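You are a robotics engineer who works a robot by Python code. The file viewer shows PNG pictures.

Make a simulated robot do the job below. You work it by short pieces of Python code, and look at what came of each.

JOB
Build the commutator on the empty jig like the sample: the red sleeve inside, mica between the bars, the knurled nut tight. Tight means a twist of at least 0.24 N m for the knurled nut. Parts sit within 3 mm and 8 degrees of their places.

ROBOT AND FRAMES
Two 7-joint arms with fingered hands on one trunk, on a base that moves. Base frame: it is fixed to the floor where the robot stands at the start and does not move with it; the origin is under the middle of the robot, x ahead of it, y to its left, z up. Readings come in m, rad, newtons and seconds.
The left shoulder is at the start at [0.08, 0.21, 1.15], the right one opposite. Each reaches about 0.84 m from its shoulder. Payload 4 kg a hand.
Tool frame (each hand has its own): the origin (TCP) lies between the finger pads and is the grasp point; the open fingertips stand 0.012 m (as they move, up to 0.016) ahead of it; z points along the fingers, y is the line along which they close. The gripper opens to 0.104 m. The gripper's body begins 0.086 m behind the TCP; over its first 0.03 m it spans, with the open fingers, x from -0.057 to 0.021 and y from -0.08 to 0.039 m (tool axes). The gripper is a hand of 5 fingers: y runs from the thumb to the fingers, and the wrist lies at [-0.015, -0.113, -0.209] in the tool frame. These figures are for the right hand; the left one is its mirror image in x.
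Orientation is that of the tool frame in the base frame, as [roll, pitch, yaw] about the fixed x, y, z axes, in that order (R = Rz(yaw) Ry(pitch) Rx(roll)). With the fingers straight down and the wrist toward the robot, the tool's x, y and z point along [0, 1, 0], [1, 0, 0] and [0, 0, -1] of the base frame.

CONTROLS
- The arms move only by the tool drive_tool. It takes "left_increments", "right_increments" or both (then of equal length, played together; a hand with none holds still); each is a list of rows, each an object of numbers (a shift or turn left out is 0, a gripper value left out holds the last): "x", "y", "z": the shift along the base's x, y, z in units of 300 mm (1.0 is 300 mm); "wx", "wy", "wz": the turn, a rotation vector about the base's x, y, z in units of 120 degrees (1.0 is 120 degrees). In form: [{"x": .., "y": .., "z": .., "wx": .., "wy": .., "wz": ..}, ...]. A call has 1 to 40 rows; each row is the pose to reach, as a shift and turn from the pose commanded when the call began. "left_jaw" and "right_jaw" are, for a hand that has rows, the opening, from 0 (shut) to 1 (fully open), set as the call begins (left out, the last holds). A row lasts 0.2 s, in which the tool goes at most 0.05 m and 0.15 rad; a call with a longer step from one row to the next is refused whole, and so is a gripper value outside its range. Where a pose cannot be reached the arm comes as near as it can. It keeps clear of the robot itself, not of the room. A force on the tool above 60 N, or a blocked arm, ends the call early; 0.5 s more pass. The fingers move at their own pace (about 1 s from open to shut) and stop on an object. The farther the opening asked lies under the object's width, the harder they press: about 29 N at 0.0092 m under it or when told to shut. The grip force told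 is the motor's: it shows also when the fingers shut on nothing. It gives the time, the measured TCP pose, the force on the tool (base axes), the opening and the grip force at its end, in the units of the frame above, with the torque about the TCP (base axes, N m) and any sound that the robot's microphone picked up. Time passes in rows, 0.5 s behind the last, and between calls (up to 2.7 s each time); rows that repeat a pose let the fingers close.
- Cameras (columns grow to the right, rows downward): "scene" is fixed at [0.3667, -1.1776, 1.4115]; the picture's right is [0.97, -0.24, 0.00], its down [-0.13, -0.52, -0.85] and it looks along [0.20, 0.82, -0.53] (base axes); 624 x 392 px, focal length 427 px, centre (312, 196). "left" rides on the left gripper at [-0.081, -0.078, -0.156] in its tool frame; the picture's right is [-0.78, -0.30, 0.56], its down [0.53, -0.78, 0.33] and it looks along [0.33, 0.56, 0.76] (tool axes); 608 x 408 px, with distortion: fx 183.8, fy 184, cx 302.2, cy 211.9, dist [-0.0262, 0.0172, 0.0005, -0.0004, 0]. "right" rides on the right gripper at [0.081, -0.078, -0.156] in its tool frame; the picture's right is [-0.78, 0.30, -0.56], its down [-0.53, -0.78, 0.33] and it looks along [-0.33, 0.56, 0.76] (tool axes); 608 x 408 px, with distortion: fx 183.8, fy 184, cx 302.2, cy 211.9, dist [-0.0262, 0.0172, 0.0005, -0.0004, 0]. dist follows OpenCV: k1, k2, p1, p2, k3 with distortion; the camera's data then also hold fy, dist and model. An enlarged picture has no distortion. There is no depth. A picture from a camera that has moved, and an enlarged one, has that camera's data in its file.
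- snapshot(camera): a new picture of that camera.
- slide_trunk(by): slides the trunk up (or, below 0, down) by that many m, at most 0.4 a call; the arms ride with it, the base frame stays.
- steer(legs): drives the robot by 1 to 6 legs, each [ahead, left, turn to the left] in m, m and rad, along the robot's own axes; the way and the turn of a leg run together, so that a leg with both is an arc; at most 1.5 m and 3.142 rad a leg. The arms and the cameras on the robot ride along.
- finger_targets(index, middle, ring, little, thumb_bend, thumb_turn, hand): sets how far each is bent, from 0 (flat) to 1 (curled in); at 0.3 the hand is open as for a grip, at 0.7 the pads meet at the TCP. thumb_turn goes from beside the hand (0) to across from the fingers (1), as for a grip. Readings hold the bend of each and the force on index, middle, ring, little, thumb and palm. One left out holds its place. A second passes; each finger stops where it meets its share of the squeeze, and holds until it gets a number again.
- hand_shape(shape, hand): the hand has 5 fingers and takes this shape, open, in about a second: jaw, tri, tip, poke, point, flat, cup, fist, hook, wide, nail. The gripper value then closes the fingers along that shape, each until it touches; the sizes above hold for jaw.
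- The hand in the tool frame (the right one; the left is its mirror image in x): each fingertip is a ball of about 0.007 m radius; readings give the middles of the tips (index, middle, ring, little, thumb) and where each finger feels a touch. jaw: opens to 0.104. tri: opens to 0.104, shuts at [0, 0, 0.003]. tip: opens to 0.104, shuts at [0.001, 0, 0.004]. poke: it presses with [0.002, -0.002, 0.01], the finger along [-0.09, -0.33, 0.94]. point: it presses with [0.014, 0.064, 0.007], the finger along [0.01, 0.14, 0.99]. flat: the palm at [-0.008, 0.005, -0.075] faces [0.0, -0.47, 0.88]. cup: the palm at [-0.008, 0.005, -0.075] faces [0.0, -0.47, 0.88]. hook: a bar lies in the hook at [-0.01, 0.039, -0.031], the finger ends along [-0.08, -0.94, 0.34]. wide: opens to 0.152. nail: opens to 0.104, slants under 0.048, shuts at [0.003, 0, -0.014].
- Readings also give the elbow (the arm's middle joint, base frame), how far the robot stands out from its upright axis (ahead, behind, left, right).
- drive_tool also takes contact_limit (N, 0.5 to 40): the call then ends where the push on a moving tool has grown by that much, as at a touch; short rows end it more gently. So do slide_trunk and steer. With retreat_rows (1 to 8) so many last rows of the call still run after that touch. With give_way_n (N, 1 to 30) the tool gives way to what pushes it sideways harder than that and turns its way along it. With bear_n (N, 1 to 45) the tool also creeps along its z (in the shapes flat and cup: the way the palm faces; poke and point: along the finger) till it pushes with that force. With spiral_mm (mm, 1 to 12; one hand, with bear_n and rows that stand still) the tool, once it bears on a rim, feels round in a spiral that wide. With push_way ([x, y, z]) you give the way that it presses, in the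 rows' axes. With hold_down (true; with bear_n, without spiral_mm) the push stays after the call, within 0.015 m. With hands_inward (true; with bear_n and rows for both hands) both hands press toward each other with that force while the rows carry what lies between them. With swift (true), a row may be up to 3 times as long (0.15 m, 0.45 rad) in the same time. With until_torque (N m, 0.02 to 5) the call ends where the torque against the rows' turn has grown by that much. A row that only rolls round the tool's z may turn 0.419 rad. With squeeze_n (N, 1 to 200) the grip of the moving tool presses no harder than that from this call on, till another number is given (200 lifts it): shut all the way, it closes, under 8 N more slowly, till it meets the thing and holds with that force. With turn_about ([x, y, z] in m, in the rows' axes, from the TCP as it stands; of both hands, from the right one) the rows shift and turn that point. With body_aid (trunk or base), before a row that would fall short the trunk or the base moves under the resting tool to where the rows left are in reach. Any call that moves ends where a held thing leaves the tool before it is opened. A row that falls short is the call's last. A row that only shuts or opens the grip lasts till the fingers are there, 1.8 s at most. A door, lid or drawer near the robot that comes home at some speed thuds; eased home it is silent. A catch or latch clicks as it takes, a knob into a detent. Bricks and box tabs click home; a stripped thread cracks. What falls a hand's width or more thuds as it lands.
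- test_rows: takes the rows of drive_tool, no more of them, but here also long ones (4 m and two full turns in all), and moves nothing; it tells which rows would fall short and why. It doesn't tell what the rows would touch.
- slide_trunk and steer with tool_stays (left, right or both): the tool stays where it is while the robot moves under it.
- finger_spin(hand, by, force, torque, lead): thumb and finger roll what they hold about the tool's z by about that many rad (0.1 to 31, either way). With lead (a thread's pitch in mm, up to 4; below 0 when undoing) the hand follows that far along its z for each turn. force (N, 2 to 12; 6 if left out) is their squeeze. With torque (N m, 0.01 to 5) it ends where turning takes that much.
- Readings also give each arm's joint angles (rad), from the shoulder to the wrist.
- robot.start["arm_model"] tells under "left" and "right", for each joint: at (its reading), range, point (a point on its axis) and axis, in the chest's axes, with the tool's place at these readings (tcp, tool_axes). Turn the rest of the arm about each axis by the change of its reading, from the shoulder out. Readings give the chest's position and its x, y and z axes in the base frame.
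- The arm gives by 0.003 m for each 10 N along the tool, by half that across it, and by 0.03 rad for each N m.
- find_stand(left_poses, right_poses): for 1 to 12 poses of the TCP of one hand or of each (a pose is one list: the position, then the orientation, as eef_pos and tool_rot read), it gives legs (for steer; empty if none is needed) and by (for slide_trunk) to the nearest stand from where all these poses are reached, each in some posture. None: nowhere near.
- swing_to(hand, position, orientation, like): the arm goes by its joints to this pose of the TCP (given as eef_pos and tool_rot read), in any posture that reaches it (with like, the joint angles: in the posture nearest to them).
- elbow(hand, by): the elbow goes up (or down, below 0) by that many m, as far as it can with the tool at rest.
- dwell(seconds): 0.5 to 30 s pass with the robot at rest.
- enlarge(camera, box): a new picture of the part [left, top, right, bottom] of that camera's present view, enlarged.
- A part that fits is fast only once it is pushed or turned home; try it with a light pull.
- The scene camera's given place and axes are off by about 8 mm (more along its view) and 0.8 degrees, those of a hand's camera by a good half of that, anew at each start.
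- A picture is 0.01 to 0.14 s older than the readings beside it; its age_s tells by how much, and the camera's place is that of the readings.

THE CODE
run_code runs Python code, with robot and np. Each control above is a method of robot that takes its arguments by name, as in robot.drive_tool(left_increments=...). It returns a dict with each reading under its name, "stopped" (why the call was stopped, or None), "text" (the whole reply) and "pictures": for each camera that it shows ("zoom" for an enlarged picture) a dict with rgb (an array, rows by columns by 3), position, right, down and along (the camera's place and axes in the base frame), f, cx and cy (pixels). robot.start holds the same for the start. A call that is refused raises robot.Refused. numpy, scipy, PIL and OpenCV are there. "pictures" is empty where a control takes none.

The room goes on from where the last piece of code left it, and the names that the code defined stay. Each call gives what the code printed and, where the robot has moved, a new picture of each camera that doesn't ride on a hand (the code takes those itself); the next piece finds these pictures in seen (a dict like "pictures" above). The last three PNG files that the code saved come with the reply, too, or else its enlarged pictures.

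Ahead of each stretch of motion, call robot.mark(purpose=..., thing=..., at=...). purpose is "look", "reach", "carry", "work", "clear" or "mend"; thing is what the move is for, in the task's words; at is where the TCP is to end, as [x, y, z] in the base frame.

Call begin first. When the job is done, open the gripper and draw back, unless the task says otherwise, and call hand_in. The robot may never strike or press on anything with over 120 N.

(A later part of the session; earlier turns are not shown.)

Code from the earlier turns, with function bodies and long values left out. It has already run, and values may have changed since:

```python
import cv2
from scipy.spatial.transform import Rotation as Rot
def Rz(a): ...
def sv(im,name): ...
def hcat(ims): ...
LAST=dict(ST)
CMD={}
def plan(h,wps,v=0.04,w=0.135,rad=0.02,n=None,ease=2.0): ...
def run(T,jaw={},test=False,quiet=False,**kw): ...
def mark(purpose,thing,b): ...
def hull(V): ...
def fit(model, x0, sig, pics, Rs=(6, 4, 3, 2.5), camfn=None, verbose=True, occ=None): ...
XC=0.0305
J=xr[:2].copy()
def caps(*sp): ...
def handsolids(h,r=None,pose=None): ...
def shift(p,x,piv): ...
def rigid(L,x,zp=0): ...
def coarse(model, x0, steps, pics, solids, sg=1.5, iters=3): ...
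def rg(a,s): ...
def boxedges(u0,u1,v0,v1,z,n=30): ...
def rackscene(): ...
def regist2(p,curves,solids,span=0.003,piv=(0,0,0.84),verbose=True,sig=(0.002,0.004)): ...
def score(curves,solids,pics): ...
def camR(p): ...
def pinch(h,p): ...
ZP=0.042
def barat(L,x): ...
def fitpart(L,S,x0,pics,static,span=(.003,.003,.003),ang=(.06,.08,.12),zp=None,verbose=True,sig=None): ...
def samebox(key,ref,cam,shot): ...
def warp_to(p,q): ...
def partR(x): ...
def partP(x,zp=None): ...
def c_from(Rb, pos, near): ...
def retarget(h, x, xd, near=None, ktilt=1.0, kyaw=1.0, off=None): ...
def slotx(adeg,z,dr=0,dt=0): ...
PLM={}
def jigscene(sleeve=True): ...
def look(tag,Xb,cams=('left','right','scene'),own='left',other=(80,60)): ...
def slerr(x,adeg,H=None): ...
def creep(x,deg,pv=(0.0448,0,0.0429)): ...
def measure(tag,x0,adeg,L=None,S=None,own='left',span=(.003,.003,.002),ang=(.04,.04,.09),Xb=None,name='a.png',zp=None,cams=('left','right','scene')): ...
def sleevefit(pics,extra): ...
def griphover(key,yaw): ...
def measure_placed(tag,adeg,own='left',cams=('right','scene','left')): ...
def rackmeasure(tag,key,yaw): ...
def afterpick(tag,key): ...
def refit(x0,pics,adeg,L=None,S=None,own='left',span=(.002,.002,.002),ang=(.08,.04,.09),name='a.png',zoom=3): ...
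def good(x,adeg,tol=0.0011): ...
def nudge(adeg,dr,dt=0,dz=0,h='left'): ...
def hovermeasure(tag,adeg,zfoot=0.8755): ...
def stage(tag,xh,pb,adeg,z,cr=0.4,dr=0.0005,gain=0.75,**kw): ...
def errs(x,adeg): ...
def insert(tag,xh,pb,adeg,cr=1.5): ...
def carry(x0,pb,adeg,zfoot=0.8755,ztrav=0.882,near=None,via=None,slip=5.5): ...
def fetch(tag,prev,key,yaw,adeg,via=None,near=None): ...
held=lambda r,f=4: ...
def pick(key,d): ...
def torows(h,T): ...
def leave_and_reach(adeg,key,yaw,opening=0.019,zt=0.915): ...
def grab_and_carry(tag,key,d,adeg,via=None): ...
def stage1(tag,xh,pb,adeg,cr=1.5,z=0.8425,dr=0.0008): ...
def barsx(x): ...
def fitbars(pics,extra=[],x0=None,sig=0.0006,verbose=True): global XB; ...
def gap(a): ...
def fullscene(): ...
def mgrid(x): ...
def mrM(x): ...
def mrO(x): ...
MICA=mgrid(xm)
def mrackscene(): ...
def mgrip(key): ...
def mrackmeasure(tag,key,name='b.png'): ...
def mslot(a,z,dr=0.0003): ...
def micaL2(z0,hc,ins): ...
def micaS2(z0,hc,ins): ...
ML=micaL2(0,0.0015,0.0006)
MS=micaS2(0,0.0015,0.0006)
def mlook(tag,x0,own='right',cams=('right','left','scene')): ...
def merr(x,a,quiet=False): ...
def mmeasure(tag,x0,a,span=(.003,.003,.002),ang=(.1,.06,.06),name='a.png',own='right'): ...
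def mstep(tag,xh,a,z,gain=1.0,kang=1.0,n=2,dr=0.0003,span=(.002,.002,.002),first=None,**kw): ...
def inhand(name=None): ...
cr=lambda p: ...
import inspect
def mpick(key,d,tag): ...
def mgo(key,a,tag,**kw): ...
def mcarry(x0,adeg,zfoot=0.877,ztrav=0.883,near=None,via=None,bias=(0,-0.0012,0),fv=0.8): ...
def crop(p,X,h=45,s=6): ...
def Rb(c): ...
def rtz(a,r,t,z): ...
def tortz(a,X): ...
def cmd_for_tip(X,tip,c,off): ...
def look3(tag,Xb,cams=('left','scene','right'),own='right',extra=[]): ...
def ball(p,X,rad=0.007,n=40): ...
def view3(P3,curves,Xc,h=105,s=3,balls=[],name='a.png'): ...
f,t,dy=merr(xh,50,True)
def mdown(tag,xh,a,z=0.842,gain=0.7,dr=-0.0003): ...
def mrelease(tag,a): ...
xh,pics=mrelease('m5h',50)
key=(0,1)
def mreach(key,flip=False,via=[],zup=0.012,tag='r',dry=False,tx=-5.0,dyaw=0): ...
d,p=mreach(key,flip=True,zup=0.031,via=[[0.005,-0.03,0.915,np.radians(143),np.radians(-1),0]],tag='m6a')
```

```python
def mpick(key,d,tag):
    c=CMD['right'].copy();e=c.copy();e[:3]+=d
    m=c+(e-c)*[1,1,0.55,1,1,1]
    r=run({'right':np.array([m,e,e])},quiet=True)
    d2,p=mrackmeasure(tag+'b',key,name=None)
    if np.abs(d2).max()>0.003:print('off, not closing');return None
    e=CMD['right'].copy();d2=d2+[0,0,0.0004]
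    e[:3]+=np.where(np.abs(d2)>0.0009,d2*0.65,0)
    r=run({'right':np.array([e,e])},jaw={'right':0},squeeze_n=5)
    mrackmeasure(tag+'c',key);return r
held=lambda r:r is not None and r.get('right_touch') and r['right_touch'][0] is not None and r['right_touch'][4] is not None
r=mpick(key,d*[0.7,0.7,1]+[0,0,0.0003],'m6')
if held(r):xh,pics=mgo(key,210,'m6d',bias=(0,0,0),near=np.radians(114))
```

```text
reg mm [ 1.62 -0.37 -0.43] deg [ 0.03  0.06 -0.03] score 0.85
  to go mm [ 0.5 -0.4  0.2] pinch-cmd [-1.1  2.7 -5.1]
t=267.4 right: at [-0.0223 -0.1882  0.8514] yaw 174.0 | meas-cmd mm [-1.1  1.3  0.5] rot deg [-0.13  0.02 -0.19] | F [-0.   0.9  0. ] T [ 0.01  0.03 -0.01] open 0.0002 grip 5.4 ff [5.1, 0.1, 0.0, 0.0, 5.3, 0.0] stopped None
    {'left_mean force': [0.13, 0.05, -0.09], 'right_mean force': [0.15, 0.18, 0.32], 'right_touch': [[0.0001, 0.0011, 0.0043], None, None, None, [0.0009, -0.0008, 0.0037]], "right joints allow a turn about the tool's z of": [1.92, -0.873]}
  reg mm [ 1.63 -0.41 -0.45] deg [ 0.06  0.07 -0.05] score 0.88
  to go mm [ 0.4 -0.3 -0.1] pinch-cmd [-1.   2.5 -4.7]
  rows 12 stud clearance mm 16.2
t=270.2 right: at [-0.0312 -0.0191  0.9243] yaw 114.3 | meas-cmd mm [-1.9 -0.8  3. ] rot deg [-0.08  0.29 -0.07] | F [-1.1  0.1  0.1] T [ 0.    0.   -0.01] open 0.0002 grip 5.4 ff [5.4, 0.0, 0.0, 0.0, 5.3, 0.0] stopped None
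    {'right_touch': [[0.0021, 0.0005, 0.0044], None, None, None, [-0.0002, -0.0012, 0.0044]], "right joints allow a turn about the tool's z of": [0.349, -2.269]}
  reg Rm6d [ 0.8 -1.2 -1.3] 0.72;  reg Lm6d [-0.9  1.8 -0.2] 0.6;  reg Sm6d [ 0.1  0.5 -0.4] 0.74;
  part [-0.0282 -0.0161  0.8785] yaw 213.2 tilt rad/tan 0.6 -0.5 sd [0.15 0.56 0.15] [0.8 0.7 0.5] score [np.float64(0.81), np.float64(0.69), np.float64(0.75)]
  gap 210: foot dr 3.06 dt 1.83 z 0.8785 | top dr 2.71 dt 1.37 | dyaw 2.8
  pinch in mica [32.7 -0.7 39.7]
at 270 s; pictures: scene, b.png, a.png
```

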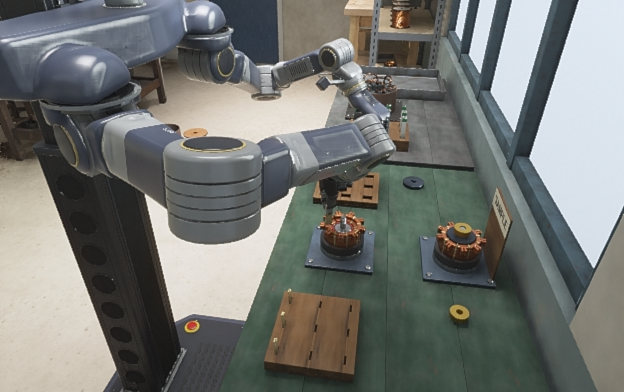

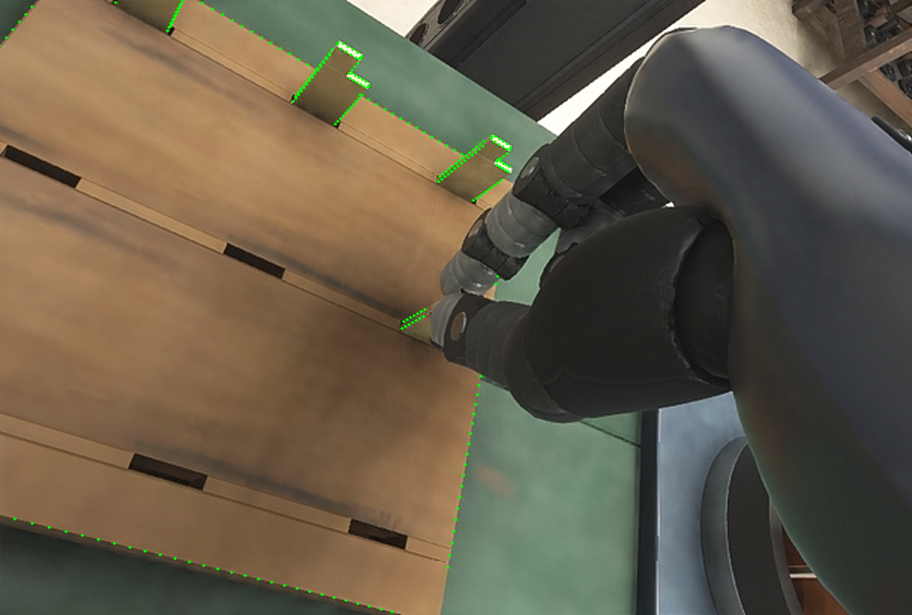

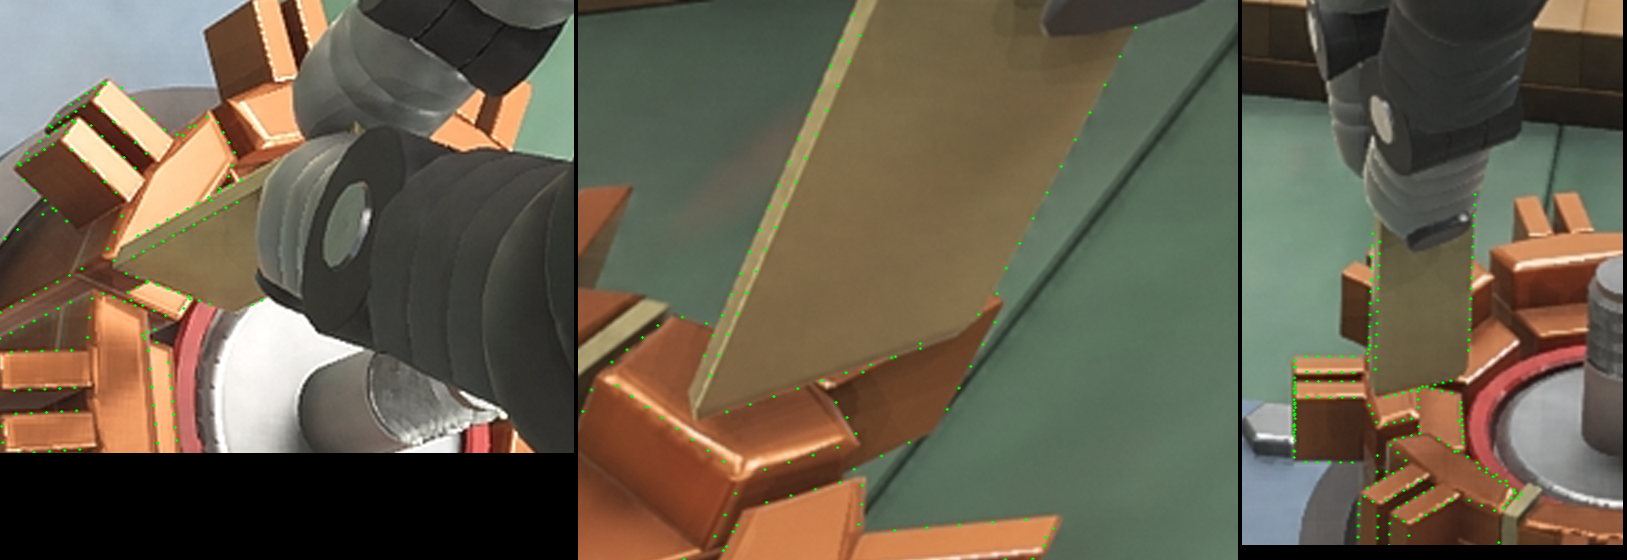

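```python
xh,pics=mstep('m6e',xh,210,0.8725,gain=0.85,kang=0.7,n=1,dr=0.0002)
```

```text
t=270.8 right: at [-0.0289 -0.0142  0.9173] yaw 112.3 | meas-cmd mm [-0.9  1.9  2. ] rot deg [-0.    0.01 -0.07] | F [-0.5  0.3 -0.4] T [ 0.01 -0.01 -0.02] open 0.0002 grip 4.7 ff [5.3, 0.0, 0.0, 0.1, 5.3, 0.1] stopped None
    {'right_touch': [[0.0022, 0.0011, 0.0041], None, None, None, [0.0011, -0.0009, 0.0042]], "right joints allow a turn about the tool's z of": [0.349, -2.269]}
  reg Rm6e [ 0.6 -1.  -0.4] 0.73;  reg Lm6e [-0.9  1.7 -0.3] 0.62;  reg Sm6e [ 0.1  0.7 -0.6] 0.75;
  part [-0.027  -0.0121  0.8722] yaw 211.6 tilt rad/tan 1.3 -0.3 sd [0.11 0.23 0.13] [0.7 0.3 0.3] score [np.float64(0.82), np.float64(0.74), np.float64(0.71)]
  gap 210: foot dr -0.11 dt -0.56 z 0.8722 | top dr -0.33 dt -1.50 | dyaw 1.2
  pinch in mica [33.1 -0.  39.8]
at 271 s; pictures: scene, a.png
```

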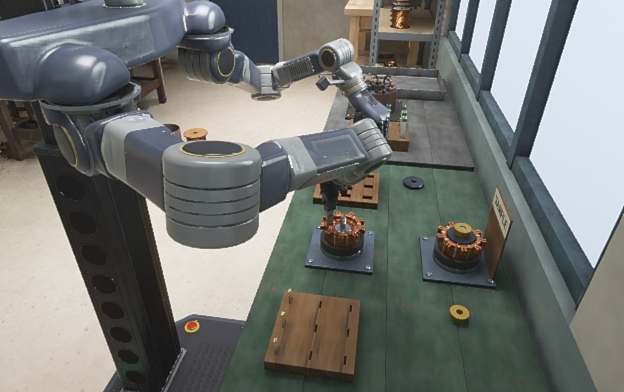

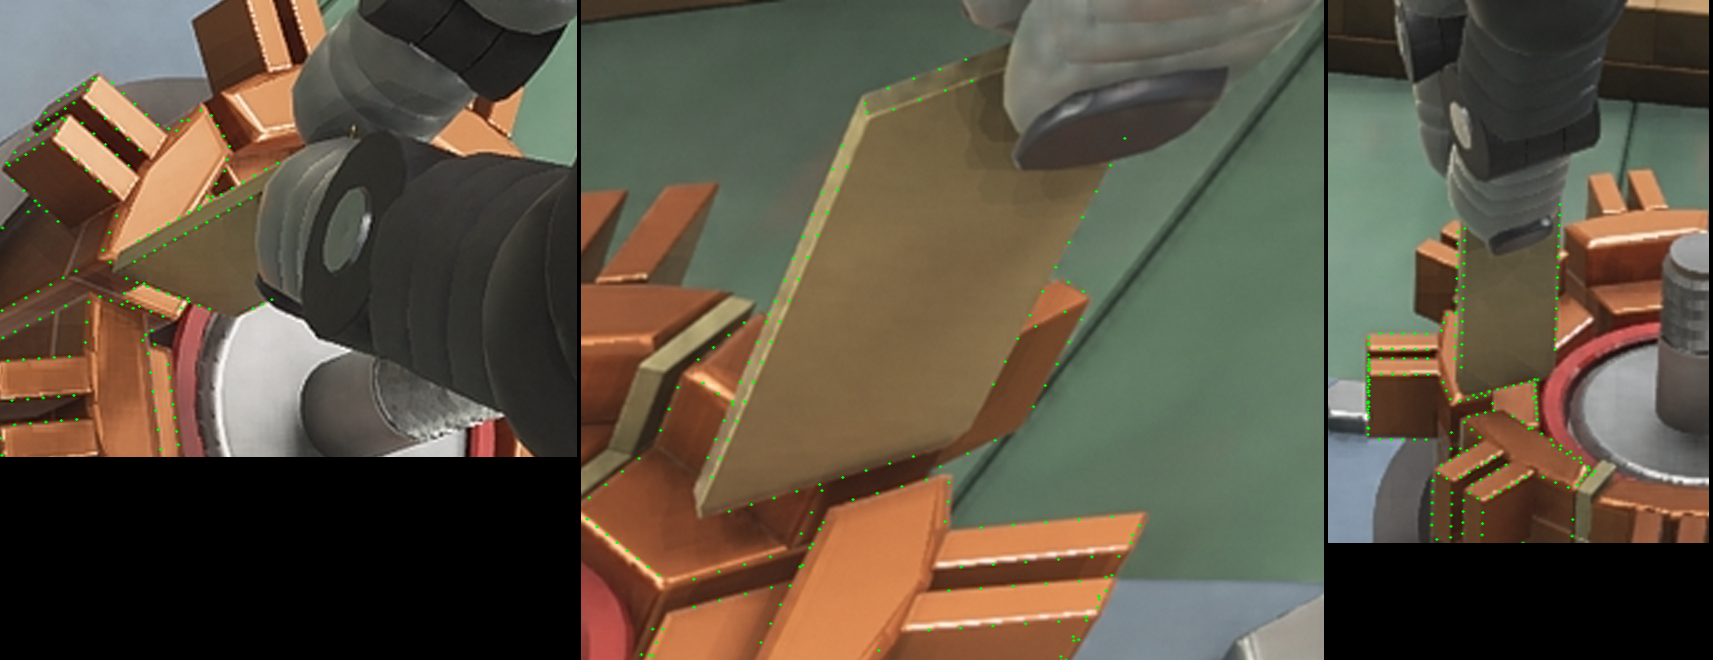

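```python
xh,pics=mstep('m6f',xh,210,0.8625,gain=0.7,kang=0.7,first=0.001,n=2,dr=0.0002,contact_limit=2.5)
f,t,dy=merr(xh,210,True)
if not LAST['stopped'] and xh[2]<0.8645 and abs(f[1])<0.001 and abs(t[1])<0.0015 and -0.0007<f[0]<0.0015:
    xh,pics=mdown('m6g',xh,210,z=0.8415,dr=0.0)
```

```text
t=271.8 right: at [-0.0286 -0.0172  0.9064] yaw 111.3 | meas-cmd mm [-0.8  0.1  0.8] rot deg [-0.    0.01  0.17] | F [-0.2  0.2 -0.3] T [-0.01 -0.03  0.01] open 0.0002 grip 5.0 ff [5.3, 0.1, 0.0, 0.0, 5.3, 0.0] stopped None
    {'right_touch': [[0.0014, 0.0012, 0.0035], None, None, None, [0.0008, -0.0008, 0.0041]], "right joints allow a turn about the tool's z of": [0.349, -2.269]}
  reg Rm6f [ 0.8 -1.6 -1. ] 0.72;  reg Lm6f [-1.   1.9 -0.1] 0.62;  reg Sm6f [ 0.1  0.7 -0.5] 0.72;
  part [-0.0266 -0.0147  0.8616] yaw 210.9 tilt rad/tan -1.3 0.7 sd [0.13 0.31 0.24] [0.8 0.4 0.3] score [np.float64(0.83), np.float64(0.73), np.float64(0.69)]
  gap 210: foot dr 0.18 dt 0.01 z 0.8616 | top dr 0.67 dt 1.00 | dyaw 0.5
  pinch in mica [32.7 -0.7 40.2]
t=273.2 right: at [-0.0286 -0.0156  0.8865] yaw 111.4 | meas-cmd mm [-0.8  1.   0.9] rot deg [ 0.14  0.17 -0.2 ] | F [0.6 0.7 0.6] T [ 0.   -0.01  0.02] open 0.0002 grip 4.3 ff [5.7, 0.0, 0.0, 0.1, 5.7, 0.0] stopped None
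    {'right_touch': [[0.0008, 0.0017, 0.0039], None, None, None, [0.0013, -0.0005, 0.0048]], "right joints allow a turn about the tool's z of": [0.524, -2.269]}
  reg Rm6g [ 1.1 -1.8 -0.2] 0.72;  reg Lm6g [-0.9  1.8 -0.3] 0.64;  reg Sm6g [ 0.1  0.5 -0.4] 0.73;
  part [-0.026  -0.0121  0.8428] yaw 209.2 tilt rad/tan 1.1 -1.5 sd [0.16 0.5  0.47] [1.3 1.  0.5] score [np.float64(0.95), np.float64(0.77), np.float64(0.81)]
  gap 210: foot dr -0.06 dt -0.27 z 0.8428 | top dr -1.16 dt -1.05 | dyaw -1.2
  pinch in mica [33.9  0.9 38.3]
at 273 s; pictures: scene, a.png
```

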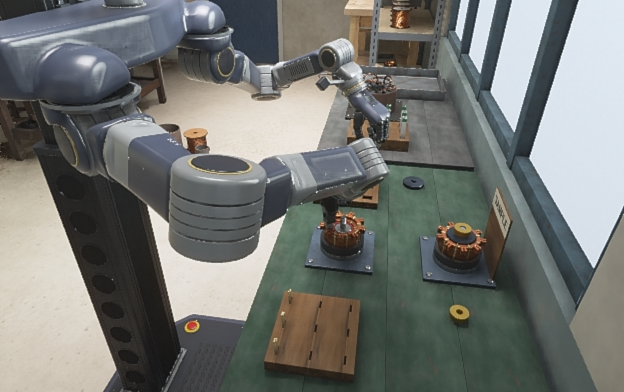

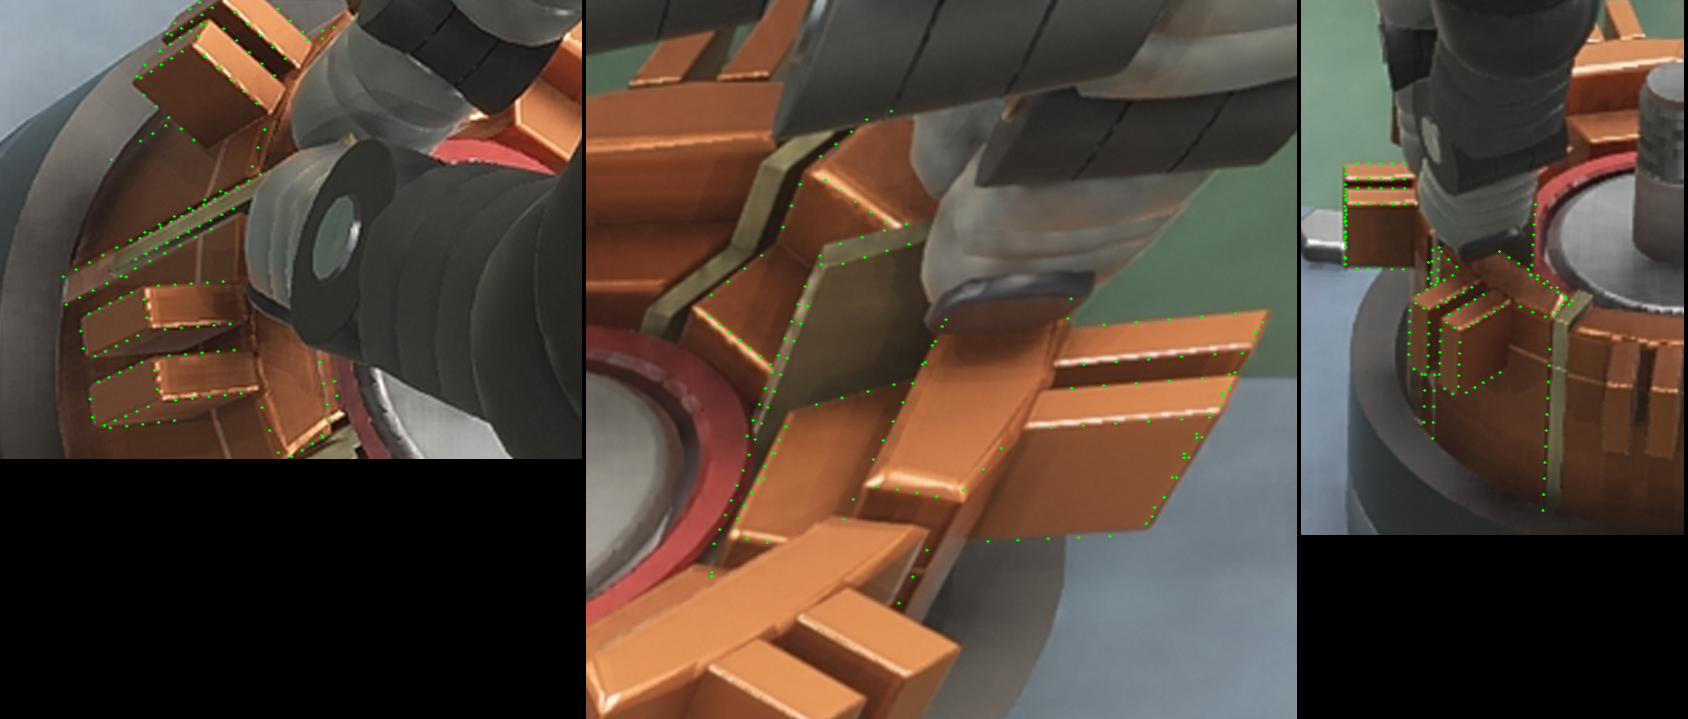

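```python
xh,pics=mrelease('m6h',210)
```

```text
reg Rm6h [ 1.2 -1.8 -0.3] 0.69;  reg Lm6h [-0.9  1.7 -0.5] 0.67;  reg Sm6h [ 0.1  0.3 -0.2] 0.73;
  part [-0.0258 -0.0129  0.8306] yaw 213.7 tilt rad/tan 0.2 -0.7 sd [0.14 0.2  0.26] [1.2 0.8 0.7] score [np.float64(0.46), np.float64(0.4), np.float64(0.51)]
  gap 210: foot dr -0.36 dt -0.09 z 0.8306 | top dr -0.89 dt -0.25 | dyaw 3.3
0.0142 [0.0, 0.0, 0.0, 0.1, 0.0, 0.0]
at 275 s; pictures: scene, b.png
```

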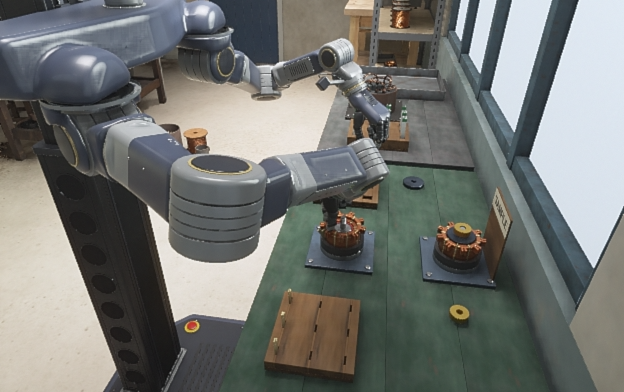

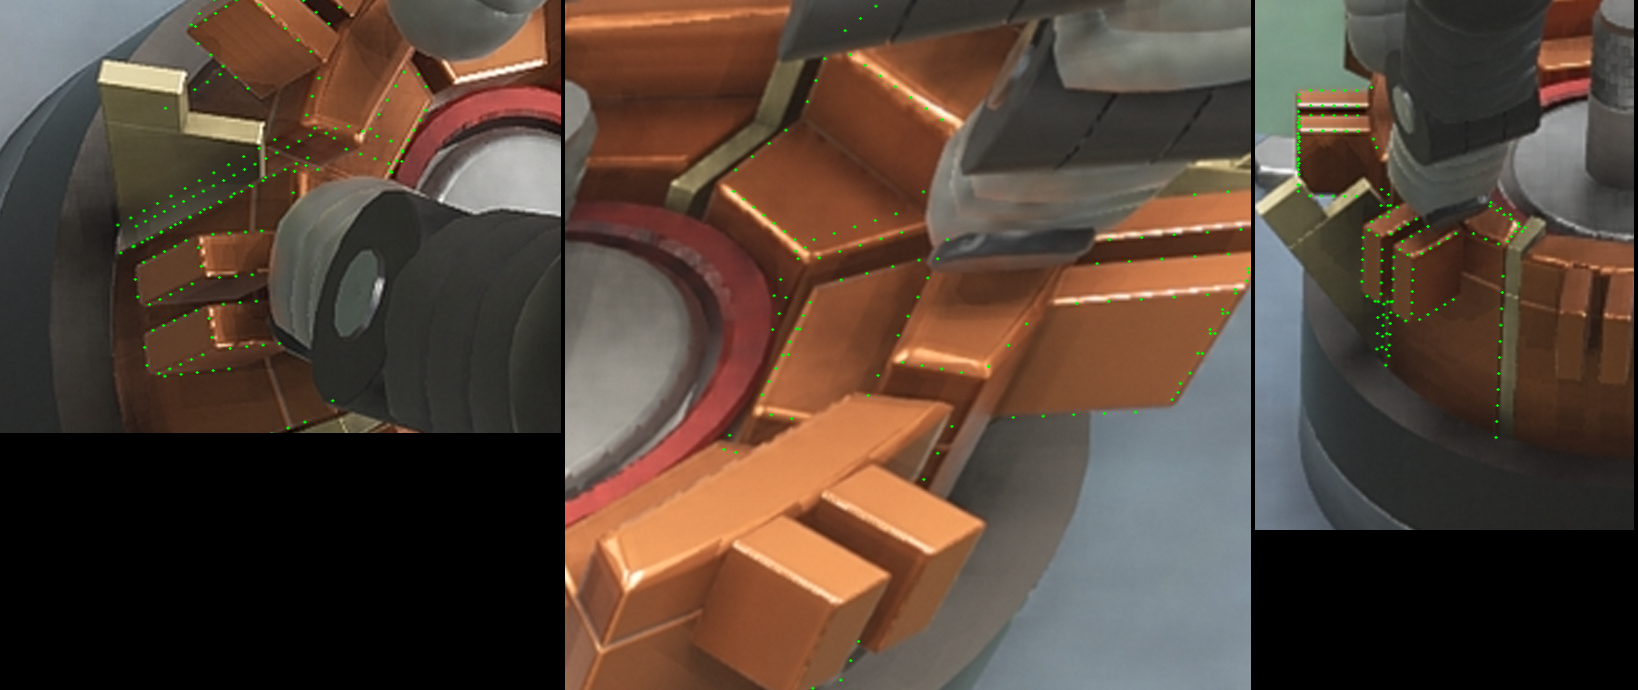

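```python
P3,so=look3('q4',rtz(210,0.04,0,0.855))
res=[]
for th in np.radians(np.arange(20,60,4.)):
  for r0 in(0.026,0.029,0.032):
    for z0 in(0.8265,0.830):
        Rr=Rz(np.radians(210));Rm=Rr@Rot.from_rotvec([0,th,0]).as_matrix();P=rtz(210,r0,-0.0004,z0)-Rm@(np.array([0.0379,0,0])-[XC,0,ZP])
        x=np.r_[P-[0,0,ZP],np.radians(210),0,th];oc=so+[hull(c) for c in barat(MS,x)]
        res.append((score(barat(ML,x),oc,P3[1:]),x))
res.sort(key=lambda b:-b[0]);best=[]
for s0,x in res[:5]:
    x=fitpart(ML,MS,x,P3[1:],so,span=(.003,.002,.003),ang=(.03,.02,.09),verbose=False,sig=[.001,.001,.001,.03,.03,.04])
    s=[round(score(barat(ML,x),so+[hull(c) for c in barat(MS,x)],[p]),2) for p in P3];best.append((sum(s[1:]),x))
    cs=tortz(210,barat([np.array([[.0231,0,0],[.0379,0,0],[.0379,0,.044],[.0303,0,.044],[.0231,0,.0355]])],x)[0])
    print(np.degrees(x[3:]).round(1),s,(cs*1000).round(1).tolist())
xt=max(best,key=lambda b:b[0])[1]
view3(P3,barat(ML,xt),rtz(210,0.042,0,0.85),h=105)
```

```text
reg mm [-0.93  1.77 -0.18] deg [-0.01 -0.01 -0.05] score 0.58
  reg mm [ 0.12  0.68 -0.47] deg [ 0.01  0.03 -0.03] score 0.73
  reg mm [ 1.1  -1.89 -0.21] deg [ 0.22  0.13 -0.11] score 0.7
[207.7   1.   23.7] [np.float64(0.12), np.float64(0.83), np.float64(0.42)] [[7.6, 3.7, 840.1], [21.2, 3.2, 834.1], [38.9, 1.7, 874.4], [31.9, 1.9, 877.5], [21.9, 2.5, 872.6]]
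[213.4  -0.9  28. ] [np.float64(0.21), np.float64(0.59), np.float64(0.45)] [[13.7, -3.3, 832.0], [26.7, -2.6, 825.1], [47.3, -0.7, 863.9], [40.6, -1.1, 867.5], [30.3, -1.8, 863.3]]
[213.8  -0.6  27.8] [np.float64(0.26), np.float64(0.56), np.float64(0.42)] [[14.0, -3.1, 832.2], [27.0, -2.3, 825.3], [47.5, -0.5, 864.3], [40.7, -0.9, 867.8], [30.4, -1.7, 863.6]]
[209.7  -1.7  31.4] [np.float64(0.56), np.float64(0.8), np.float64(0.81)] [[22.2, -1.9, 837.1], [34.8, -2.1, 829.4], [57.8, -1.0, 866.9], [51.3, -0.9, 870.9], [40.7, -1.0, 867.4]]
[213.9  -1.7  27.3] [np.float64(0.5), np.float64(0.5), np.float64(0.41)] [[15.5, -2.7, 834.5], [28.7, -2.0, 827.7], [48.7, 0.7, 866.8], [42.0, 0.3, 870.3], [31.7, -0.6, 866.0]]
at 275 s; pictures: a.png
```

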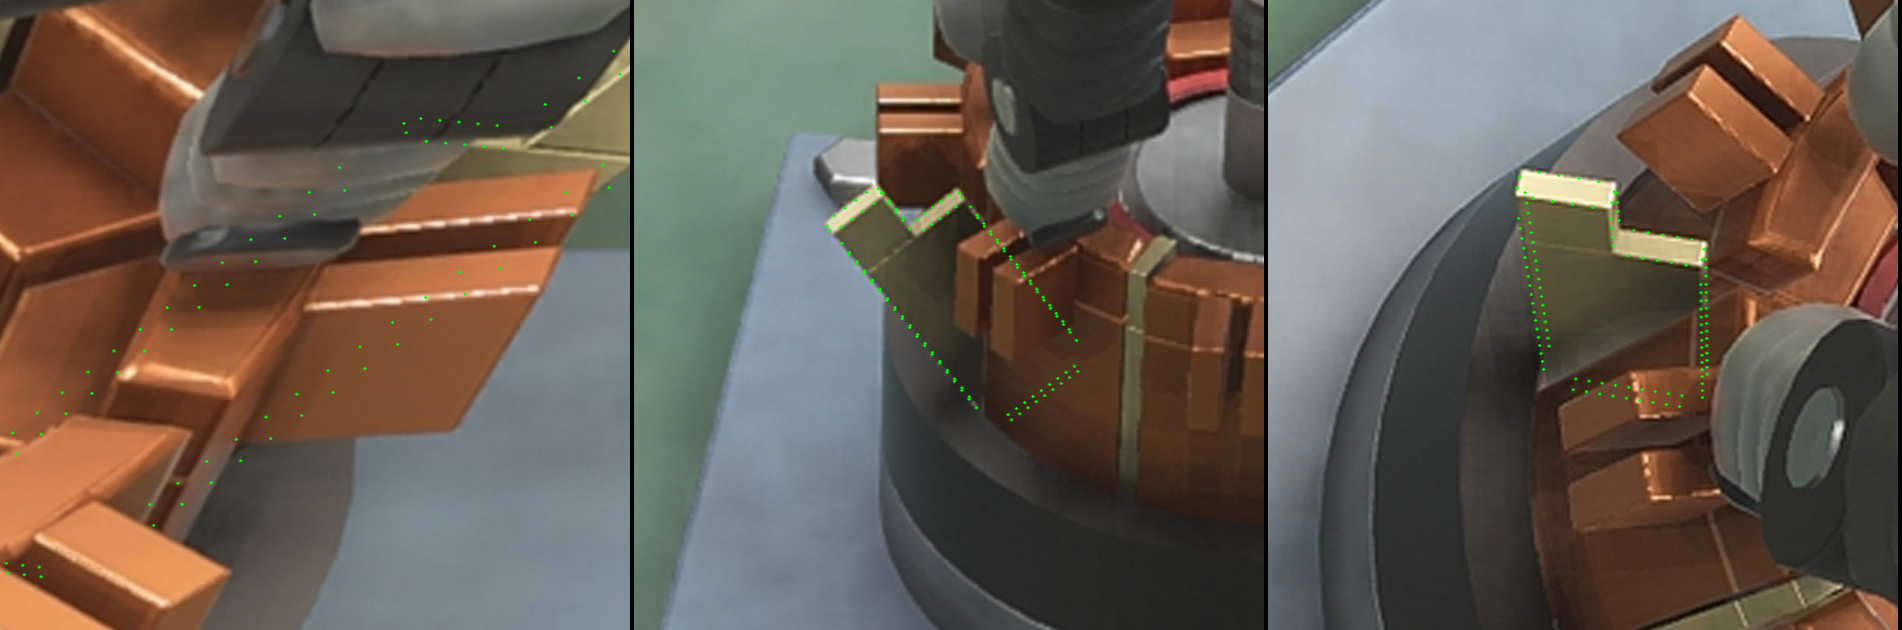

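```python
c=CMD['right'].copy();tipi=np.array([0.001,0.0304,0.0038])
off=pinch('right',P3[2])-Rb(c)@np.array([0.0005,0,0.0038])-c[:3];print('off',off)
e1=cmd_for_tip(rtz(210,0.071,-0.001,0.888),tipi,c,off);e2=cmd_for_tip(rtz(210,0.071,-0.001,0.870),tipi,c,off)
T=plan('right',[[c[0],c[1],c[2]+0.008],e1,e2],v=0.014,rad=[0.005,0.006]);T=np.vstack([T,T[-1:]])
tr=run({'right':T},test=True);print(tr)
for t in T:print((tortz(210,t[:3]+off+Rb(t)@tipi)*1000).round(1),(tortz(210,t[:3]+off+Rb(t)@(tipi*[1,-1,1]))*1000).round(1))
if tr==['every row is in reach']:
    mark('mend','mica',e2)
    r=run({'right':T},jaw={'right':0.045});print(r['right_fingertips'])
    P3,so=look3('q5',rtz(210,0.04,0,0.855))
    c=CMD['right'];tipi=np.array(r['right_fingertips'][0]);Xi=pinch('right',P3[2])+Rb(c)@(tipi-[0.0005,0,0.0038]);print('index',tortz(210,Xi)*1000)
    view3(P3,barat(ML,xt),rtz(210,0.052,0,0.858),balls=[Xi])
```

```text
off [-0.0003  0.0017 -0.0005]
['every row is in reach']
[ 29.2 -30.2 890.4] [ 38.5  29.6 884.4]
[ 38.8 -23.4 891.3] [ 48.1  36.3 885.3]
[ 48.9 -16.4 890.3] [ 58.2  43.4 884.2]
[ 58.9  -9.4 889.2] [ 68.2  50.4 883.2]
[ 68.8  -2.5 887.5] [ 78.1  57.3 881.5]
[ 71.   -1.  876.1] [ 80.3  58.8 870.1]
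[ 71.  -1. 870.] [ 80.3  58.8 864. ]
[ 71.  -1. 870.] [ 80.3  58.8 864. ]
t=276.5 right: at [-0.0515 -0.0612  0.8717] yaw 111.4 | meas-cmd mm [-1.9  2.   0.4] rot deg [ 0.14  0.17 -0.2 ] | F [-0.3 -1.3  0.2] T [-0.04 -0.02 -0.03] open 0.0458 grip 0.0 ff [0.0, 0.0, 0.0, 0.1, 0.1, 0.0] stopped None
    {"right joints allow a turn about the tool's z of": [0.349, -2.443]}
[[0.0002, 0.0297, 0.0039], [-0.008, -0.0042, -0.0464], [-0.0247, -0.0074, -0.0554], [-0.0361, -0.0077, -0.0621], [0.0003, -0.0314, 0.0023]]
  reg mm [-0.87  1.83  0.03] deg [ 0.01 -0.03 -0.05] score 0.62
  reg mm [ 0.11  0.55 -0.35] deg [ 0.01  0.02 -0.04] score 0.73
  reg mm [-1.03 -0.13  1.06] deg [ 0.03 -0.03 -0.08] score 0.73
index [ 70.5523  -1.437  868.5585]
at 277 s; pictures: scene, a.png
```

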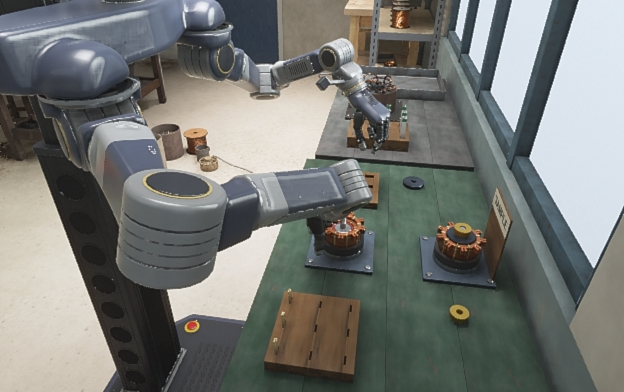

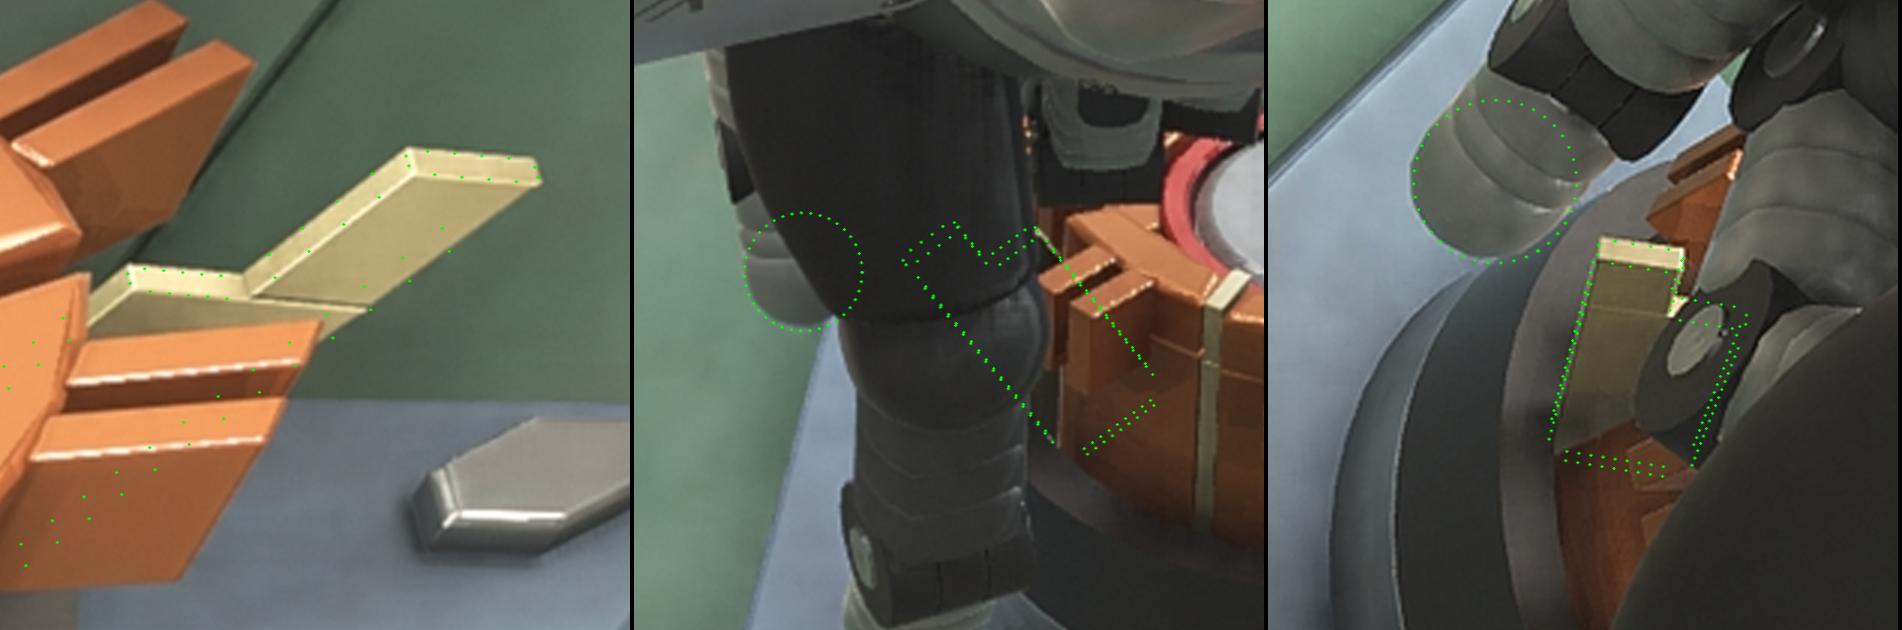

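```python
c=CMD['right'].copy();T=[]
for rr,zz in[(0.066,0.8686),(0.0615,0.8696),(0.057,0.8708),(0.0525,0.8719),(0.0487,0.8728),(0.0456,0.8734),(0.0456,0.8734)]:
    e=c.copy();e[:3]+=rtz(210,rr,-0.0008,zz)-Xi;T.append(e)
mark('mend','mica',T[-1])
r=run({'right':np.array(T)},contact_limit=2)
P3,so=look3('q6',rtz(210,0.03,0,0.86))
c=CMD['right'];tipi=np.array(r['right_fingertips'][0]);Xi=pinch('right',P3[2])+Rb(c)@(tipi-[0.0005,0,0.0038]);print('index',tortz(210,Xi)*1000)
view3(P3,barat(ML,mslot(210,0.8265,0)),rtz(210,0.036,0,0.862),balls=[Xi])
```

```text
t=278.2 right: at [-0.0293 -0.0504  0.8778] yaw 111.4 | meas-cmd mm [-1.7  0.9  1.7] rot deg [ 0.14  0.17 -0.2 ] | F [ 0.2 -0.  -0.7] T [ 0.01 -0.01  0.02] open 0.0458 grip 0.0 ff [0.0, 0.0, 0.1, 0.0, 0.1, 0.0] stopped None
    {"right joints allow a turn about the tool's z of": [0.524, -2.269]}
  reg mm [-0.89  1.81 -0.03] deg [ 0.01 -0.03 -0.04] score 0.61
  reg mm [ 0.1   0.44 -0.28] deg [ 0.01  0.03 -0.04] score 0.75
  reg mm [ 1.33 -1.   -0.49] deg [ 0.34  0.09 -0.06] score 0.71
index [ 45.3289   0.6595 874.5995]
at 278 s; pictures: scene, a.png
```

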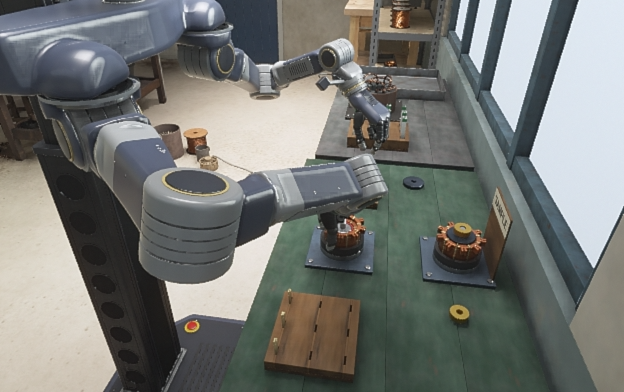

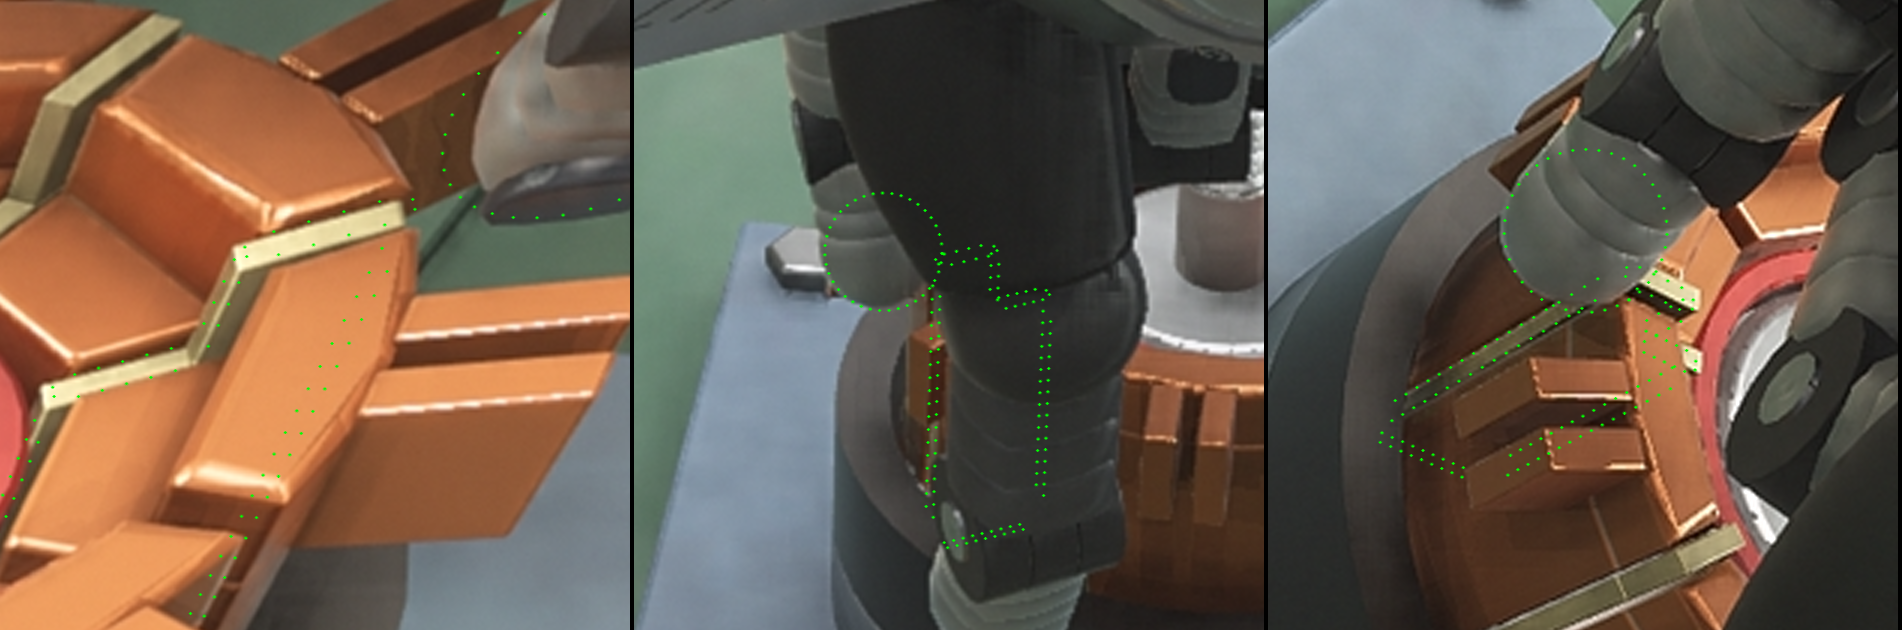

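```python
x=fitpart(ML,MS,mslot(210,0.8265,0),P3,so,span=(.002,.002,.002),ang=(.06,.04,.04),sig=[.001,.001,.001,.03,.02,.02]);merr(x,210)
PLM[210]=mslot(210,0.8265,-0.0003)
fitbars(P3,handsolids('right'),sig=0.0004)
LEAN=np.radians(2.5)
def mslotl(a,z,dr=0.0,lean=None):
    lean=LEAN if lean is None else lean
    x=mslot(a,z,dr+ZP*np.sin(lean));x[5]=lean;return x
def mstep(tag,xh,a,z,gain=1.0,kang=1.0,n=2,dr=0.0,span=(.002,.002,.002),first=None,**kw):
    xd=mslotl(a,z,dr);dy=(xd[3]-xh[3]+np.pi)%(2*np.pi)-np.pi
    xa=xd.copy();xa[3]=xh[3]+kang*dy
    f,t,_=merr(xh,a,True);xa[:3]+=Rz(np.radians(a))@np.array([(f[0]-dr),f[1],0])*(1-gain)
    e=retarget('right',xh,xa,ktilt=kang);c=CMD['right'].copy()
    if first is None:T=[c+(e-c)*(k+1)/n for k in range(n)]
    else:
        m=e.copy();m[2]=c[2]-first;T=[m]+[m+(e-m)*(k+1)/n for k in range(n)]
    r=run({'right':np.array(T+[e])},**kw)
    x,pics=mmeasure(tag,xd,a,span=span,ang=(.06,.04,.04))
    print('  pinch in mica',(((pinch('right',pics[0])-partP(x))@partR(x)+[XC,0,ZP])*1000).round(1))
    return x,pics
src=inspect.getsource(mcarry).replace("mslot(adeg,zfoot)","mslotl(adeg,zfoot)");exec(src)
src=inspect.getsource(mreach).replace("r=run({'right':T})","r=run({'right':T},jaw={'right':0.014} if LAST['right_opening']>0.02 else {})");exec(src)
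key=(-1,1)
d,p=mreach(key,flip=True,zup=0.022,tag='m7a')
if d is not None and np.abs(d[:2]).max()<0.003:
    r=mpick(key,d*[0.7,0.7,1]+[0,0,0.0003],'m7')
```

```text
part [-0.026  -0.0139  0.8281] yaw 207.3 tilt rad/tan -1.4 0.0 sd [0.09 0.13 0.13] [0.9 0.7 0.6] score [np.float64(0.72), np.float64(0.0), np.float64(0.74)]
  gap 210: foot dr -0.30 dt -0.53 z 0.8281 | top dr -0.24 dt 0.50 | dyaw -3.1
  fit [(563, 0.5), (378, 0.46), (184, 0.42)]
  bars dr [-0.2  0.3  0.2  0.4  0.1 -0.1  0.6 -0.6  0.1] 
       dt [ 0.4  0.2  0.2 -0.2 -0.5 -0.2  0.   0.  -0.3] 
     dyaw [-0.1  1.5 -0.8  1.1  0.1  1.7  0.4  1.   3.7] z 0.8214
  gaps {10: (np.float64(0.26), np.float64(3.37)), 50: (np.float64(0.31), np.float64(3.13)), 90: (np.float64(0.24), np.float64(3.22)), 130: (np.float64(0.06), np.float64(3.04)), 170: (np.float64(-0.27), np.float64(3.05)), 210: (np.float64(-0.39), np.float64(3.51)), 250: (np.float64(0.17), np.float64(3.37)), 290: (np.float64(-0.18), np.float64(3.23)), 330: (np.float64(-0.04), np.float64(2.47))}
  rows 11 stud clearance mm 15.9
t=280.8 right: at [-0.0782 -0.1871  0.8676] yaw 173.8 | meas-cmd mm [-1.3  1.5  1.5] rot deg [-0.02  0.11  0.05] | F [-0.3  0.5 -0.1] T [0.02 0.01 0.  ] open 0.0126 grip 0.0 ff [0.1, 0.1, 0.1, 0.0, 0.0, 0.0] stopped None
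    {"right joints allow a turn about the tool's z of": [1.745, -1.222]}
  reg mm [ 1.75 -0.7  -0.93] deg [0.09 0.17 0.01] score 0.82
  to go mm [  1.1  -0.5 -15.9] pinch-cmd [-1.1  2.  -4.1]
  reg mm [ 2.84 -1.08  0.03] deg [ 0.03  0.06 -0.08] score 0.78
  to go mm [ 0.5  1.  -0.3] pinch-cmd [-1.2  0.8 -4.1]
t=282.8 right: at [-0.0778 -0.1883  0.8515] yaw 173.6 | meas-cmd mm [-1.7  0.   1. ] rot deg [0.1  0.1  0.16] | F [ 0.2 -0.6 -1.2] T [0.02 0.03 0.02] open 0.0 grip 5.4 ff [4.7, 0.1, 0.0, 0.0, 4.9, 0.0] stopped None
    {'right_touch': [[0.0023, -0.0011, 0.0039], None, None, None, [0.0009, -0.0021, 0.0044]], "right joints allow a turn about the tool's z of": [1.745, -1.222]}
  reg mm [ 1.55 -0.38 -0.34] deg [0.11 0.17 0.06] score 0.79
  to go mm [ 0.9 -0.2 -0.7] pinch-cmd [-1.6  1.3 -3.7]
at 283 s; pictures: scene, b.png
```

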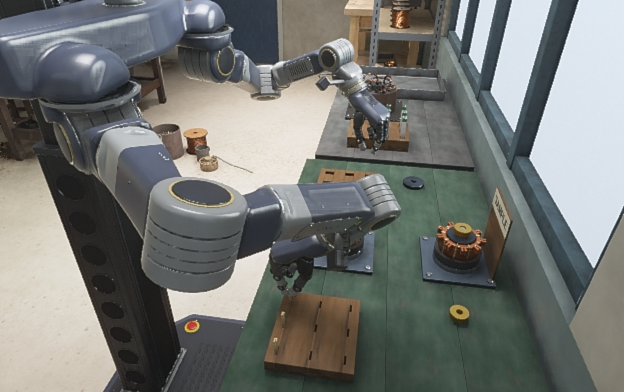

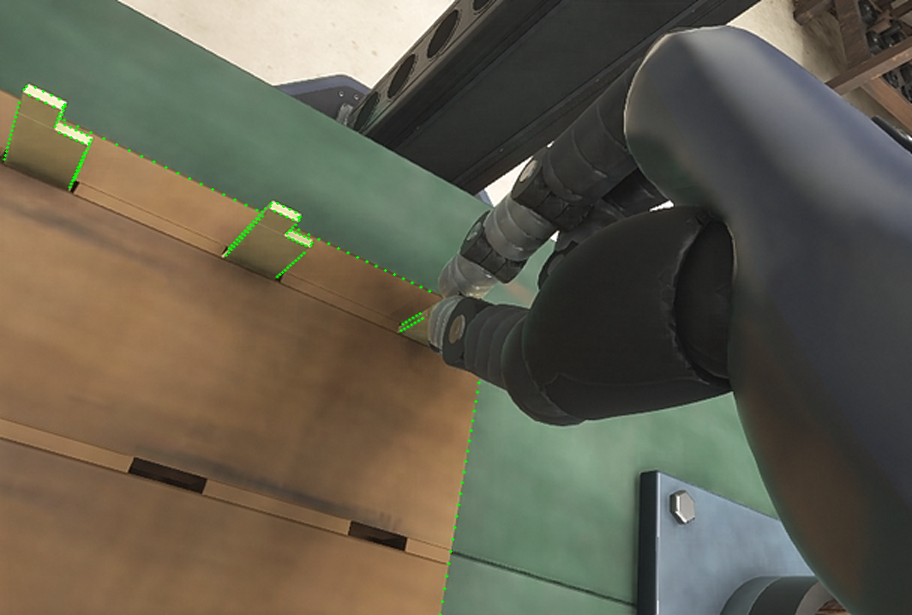

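```python
def checkmica(tag,cams=('left','scene'),name='a.png',extra=[]):
    P2,so=look3(tag,[0,0,0.862],cams=cams,extra=extra)
    for a in sorted(PLM):
        x0=PLM.pop(a);cu,s2=fullscene();s2=s2+handsolids('right')+extra
        x,sd=fit(lambda x:barat(ML,x),x0,[.0008,.0008,.001,.02,.01,.015],P2,Rs=(4,3,2.5),occ=lambda x:s2+[hull(c) for c in barat(MS,x)],verbose=False)
        PLM[a]=x0;merr(x,a)
    ims=[cv2.resize(np.ascontiguousarray(p['rgb']).astype(np.uint8),None,fx=1.5,fy=1.5,interpolation=cv2.INTER_CUBIC) for p in P2[:2]]
    sv(hcat(ims),name);return P2
P2=checkmica('k1')
```

```text
reg mm [-0.91  1.87  0.02] deg [-0.   -0.08 -0.02] score 0.69
  reg mm [ 0.11  0.26 -0.19] deg [0.   0.06 0.01] score 0.76
  gap 10: foot dr -0.41 dt -0.33 z 0.8269 | top dr -0.49 dt -0.29 | dyaw -0.2
  gap 50: foot dr -0.46 dt -0.02 z 0.8266 | top dr -0.45 dt 0.03 | dyaw -0.5
  gap 210: foot dr -0.61 dt -0.02 z 0.8263 | top dr -0.48 dt -0.09 | dyaw -0.5
  gap 250: foot dr -0.27 dt 0.20 z 0.8266 | top dr -0.27 dt 0.14 | dyaw -0.4
  gap 290: foot dr -0.31 dt 0.48 z 0.8265 | top dr -0.31 dt 0.54 | dyaw -0.5
  gap 330: foot dr 0.24 dt 0.01 z 0.8267 | top dr 0.13 dt -0.01 | dyaw -0.1
at 283 s; pictures: a.png
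```

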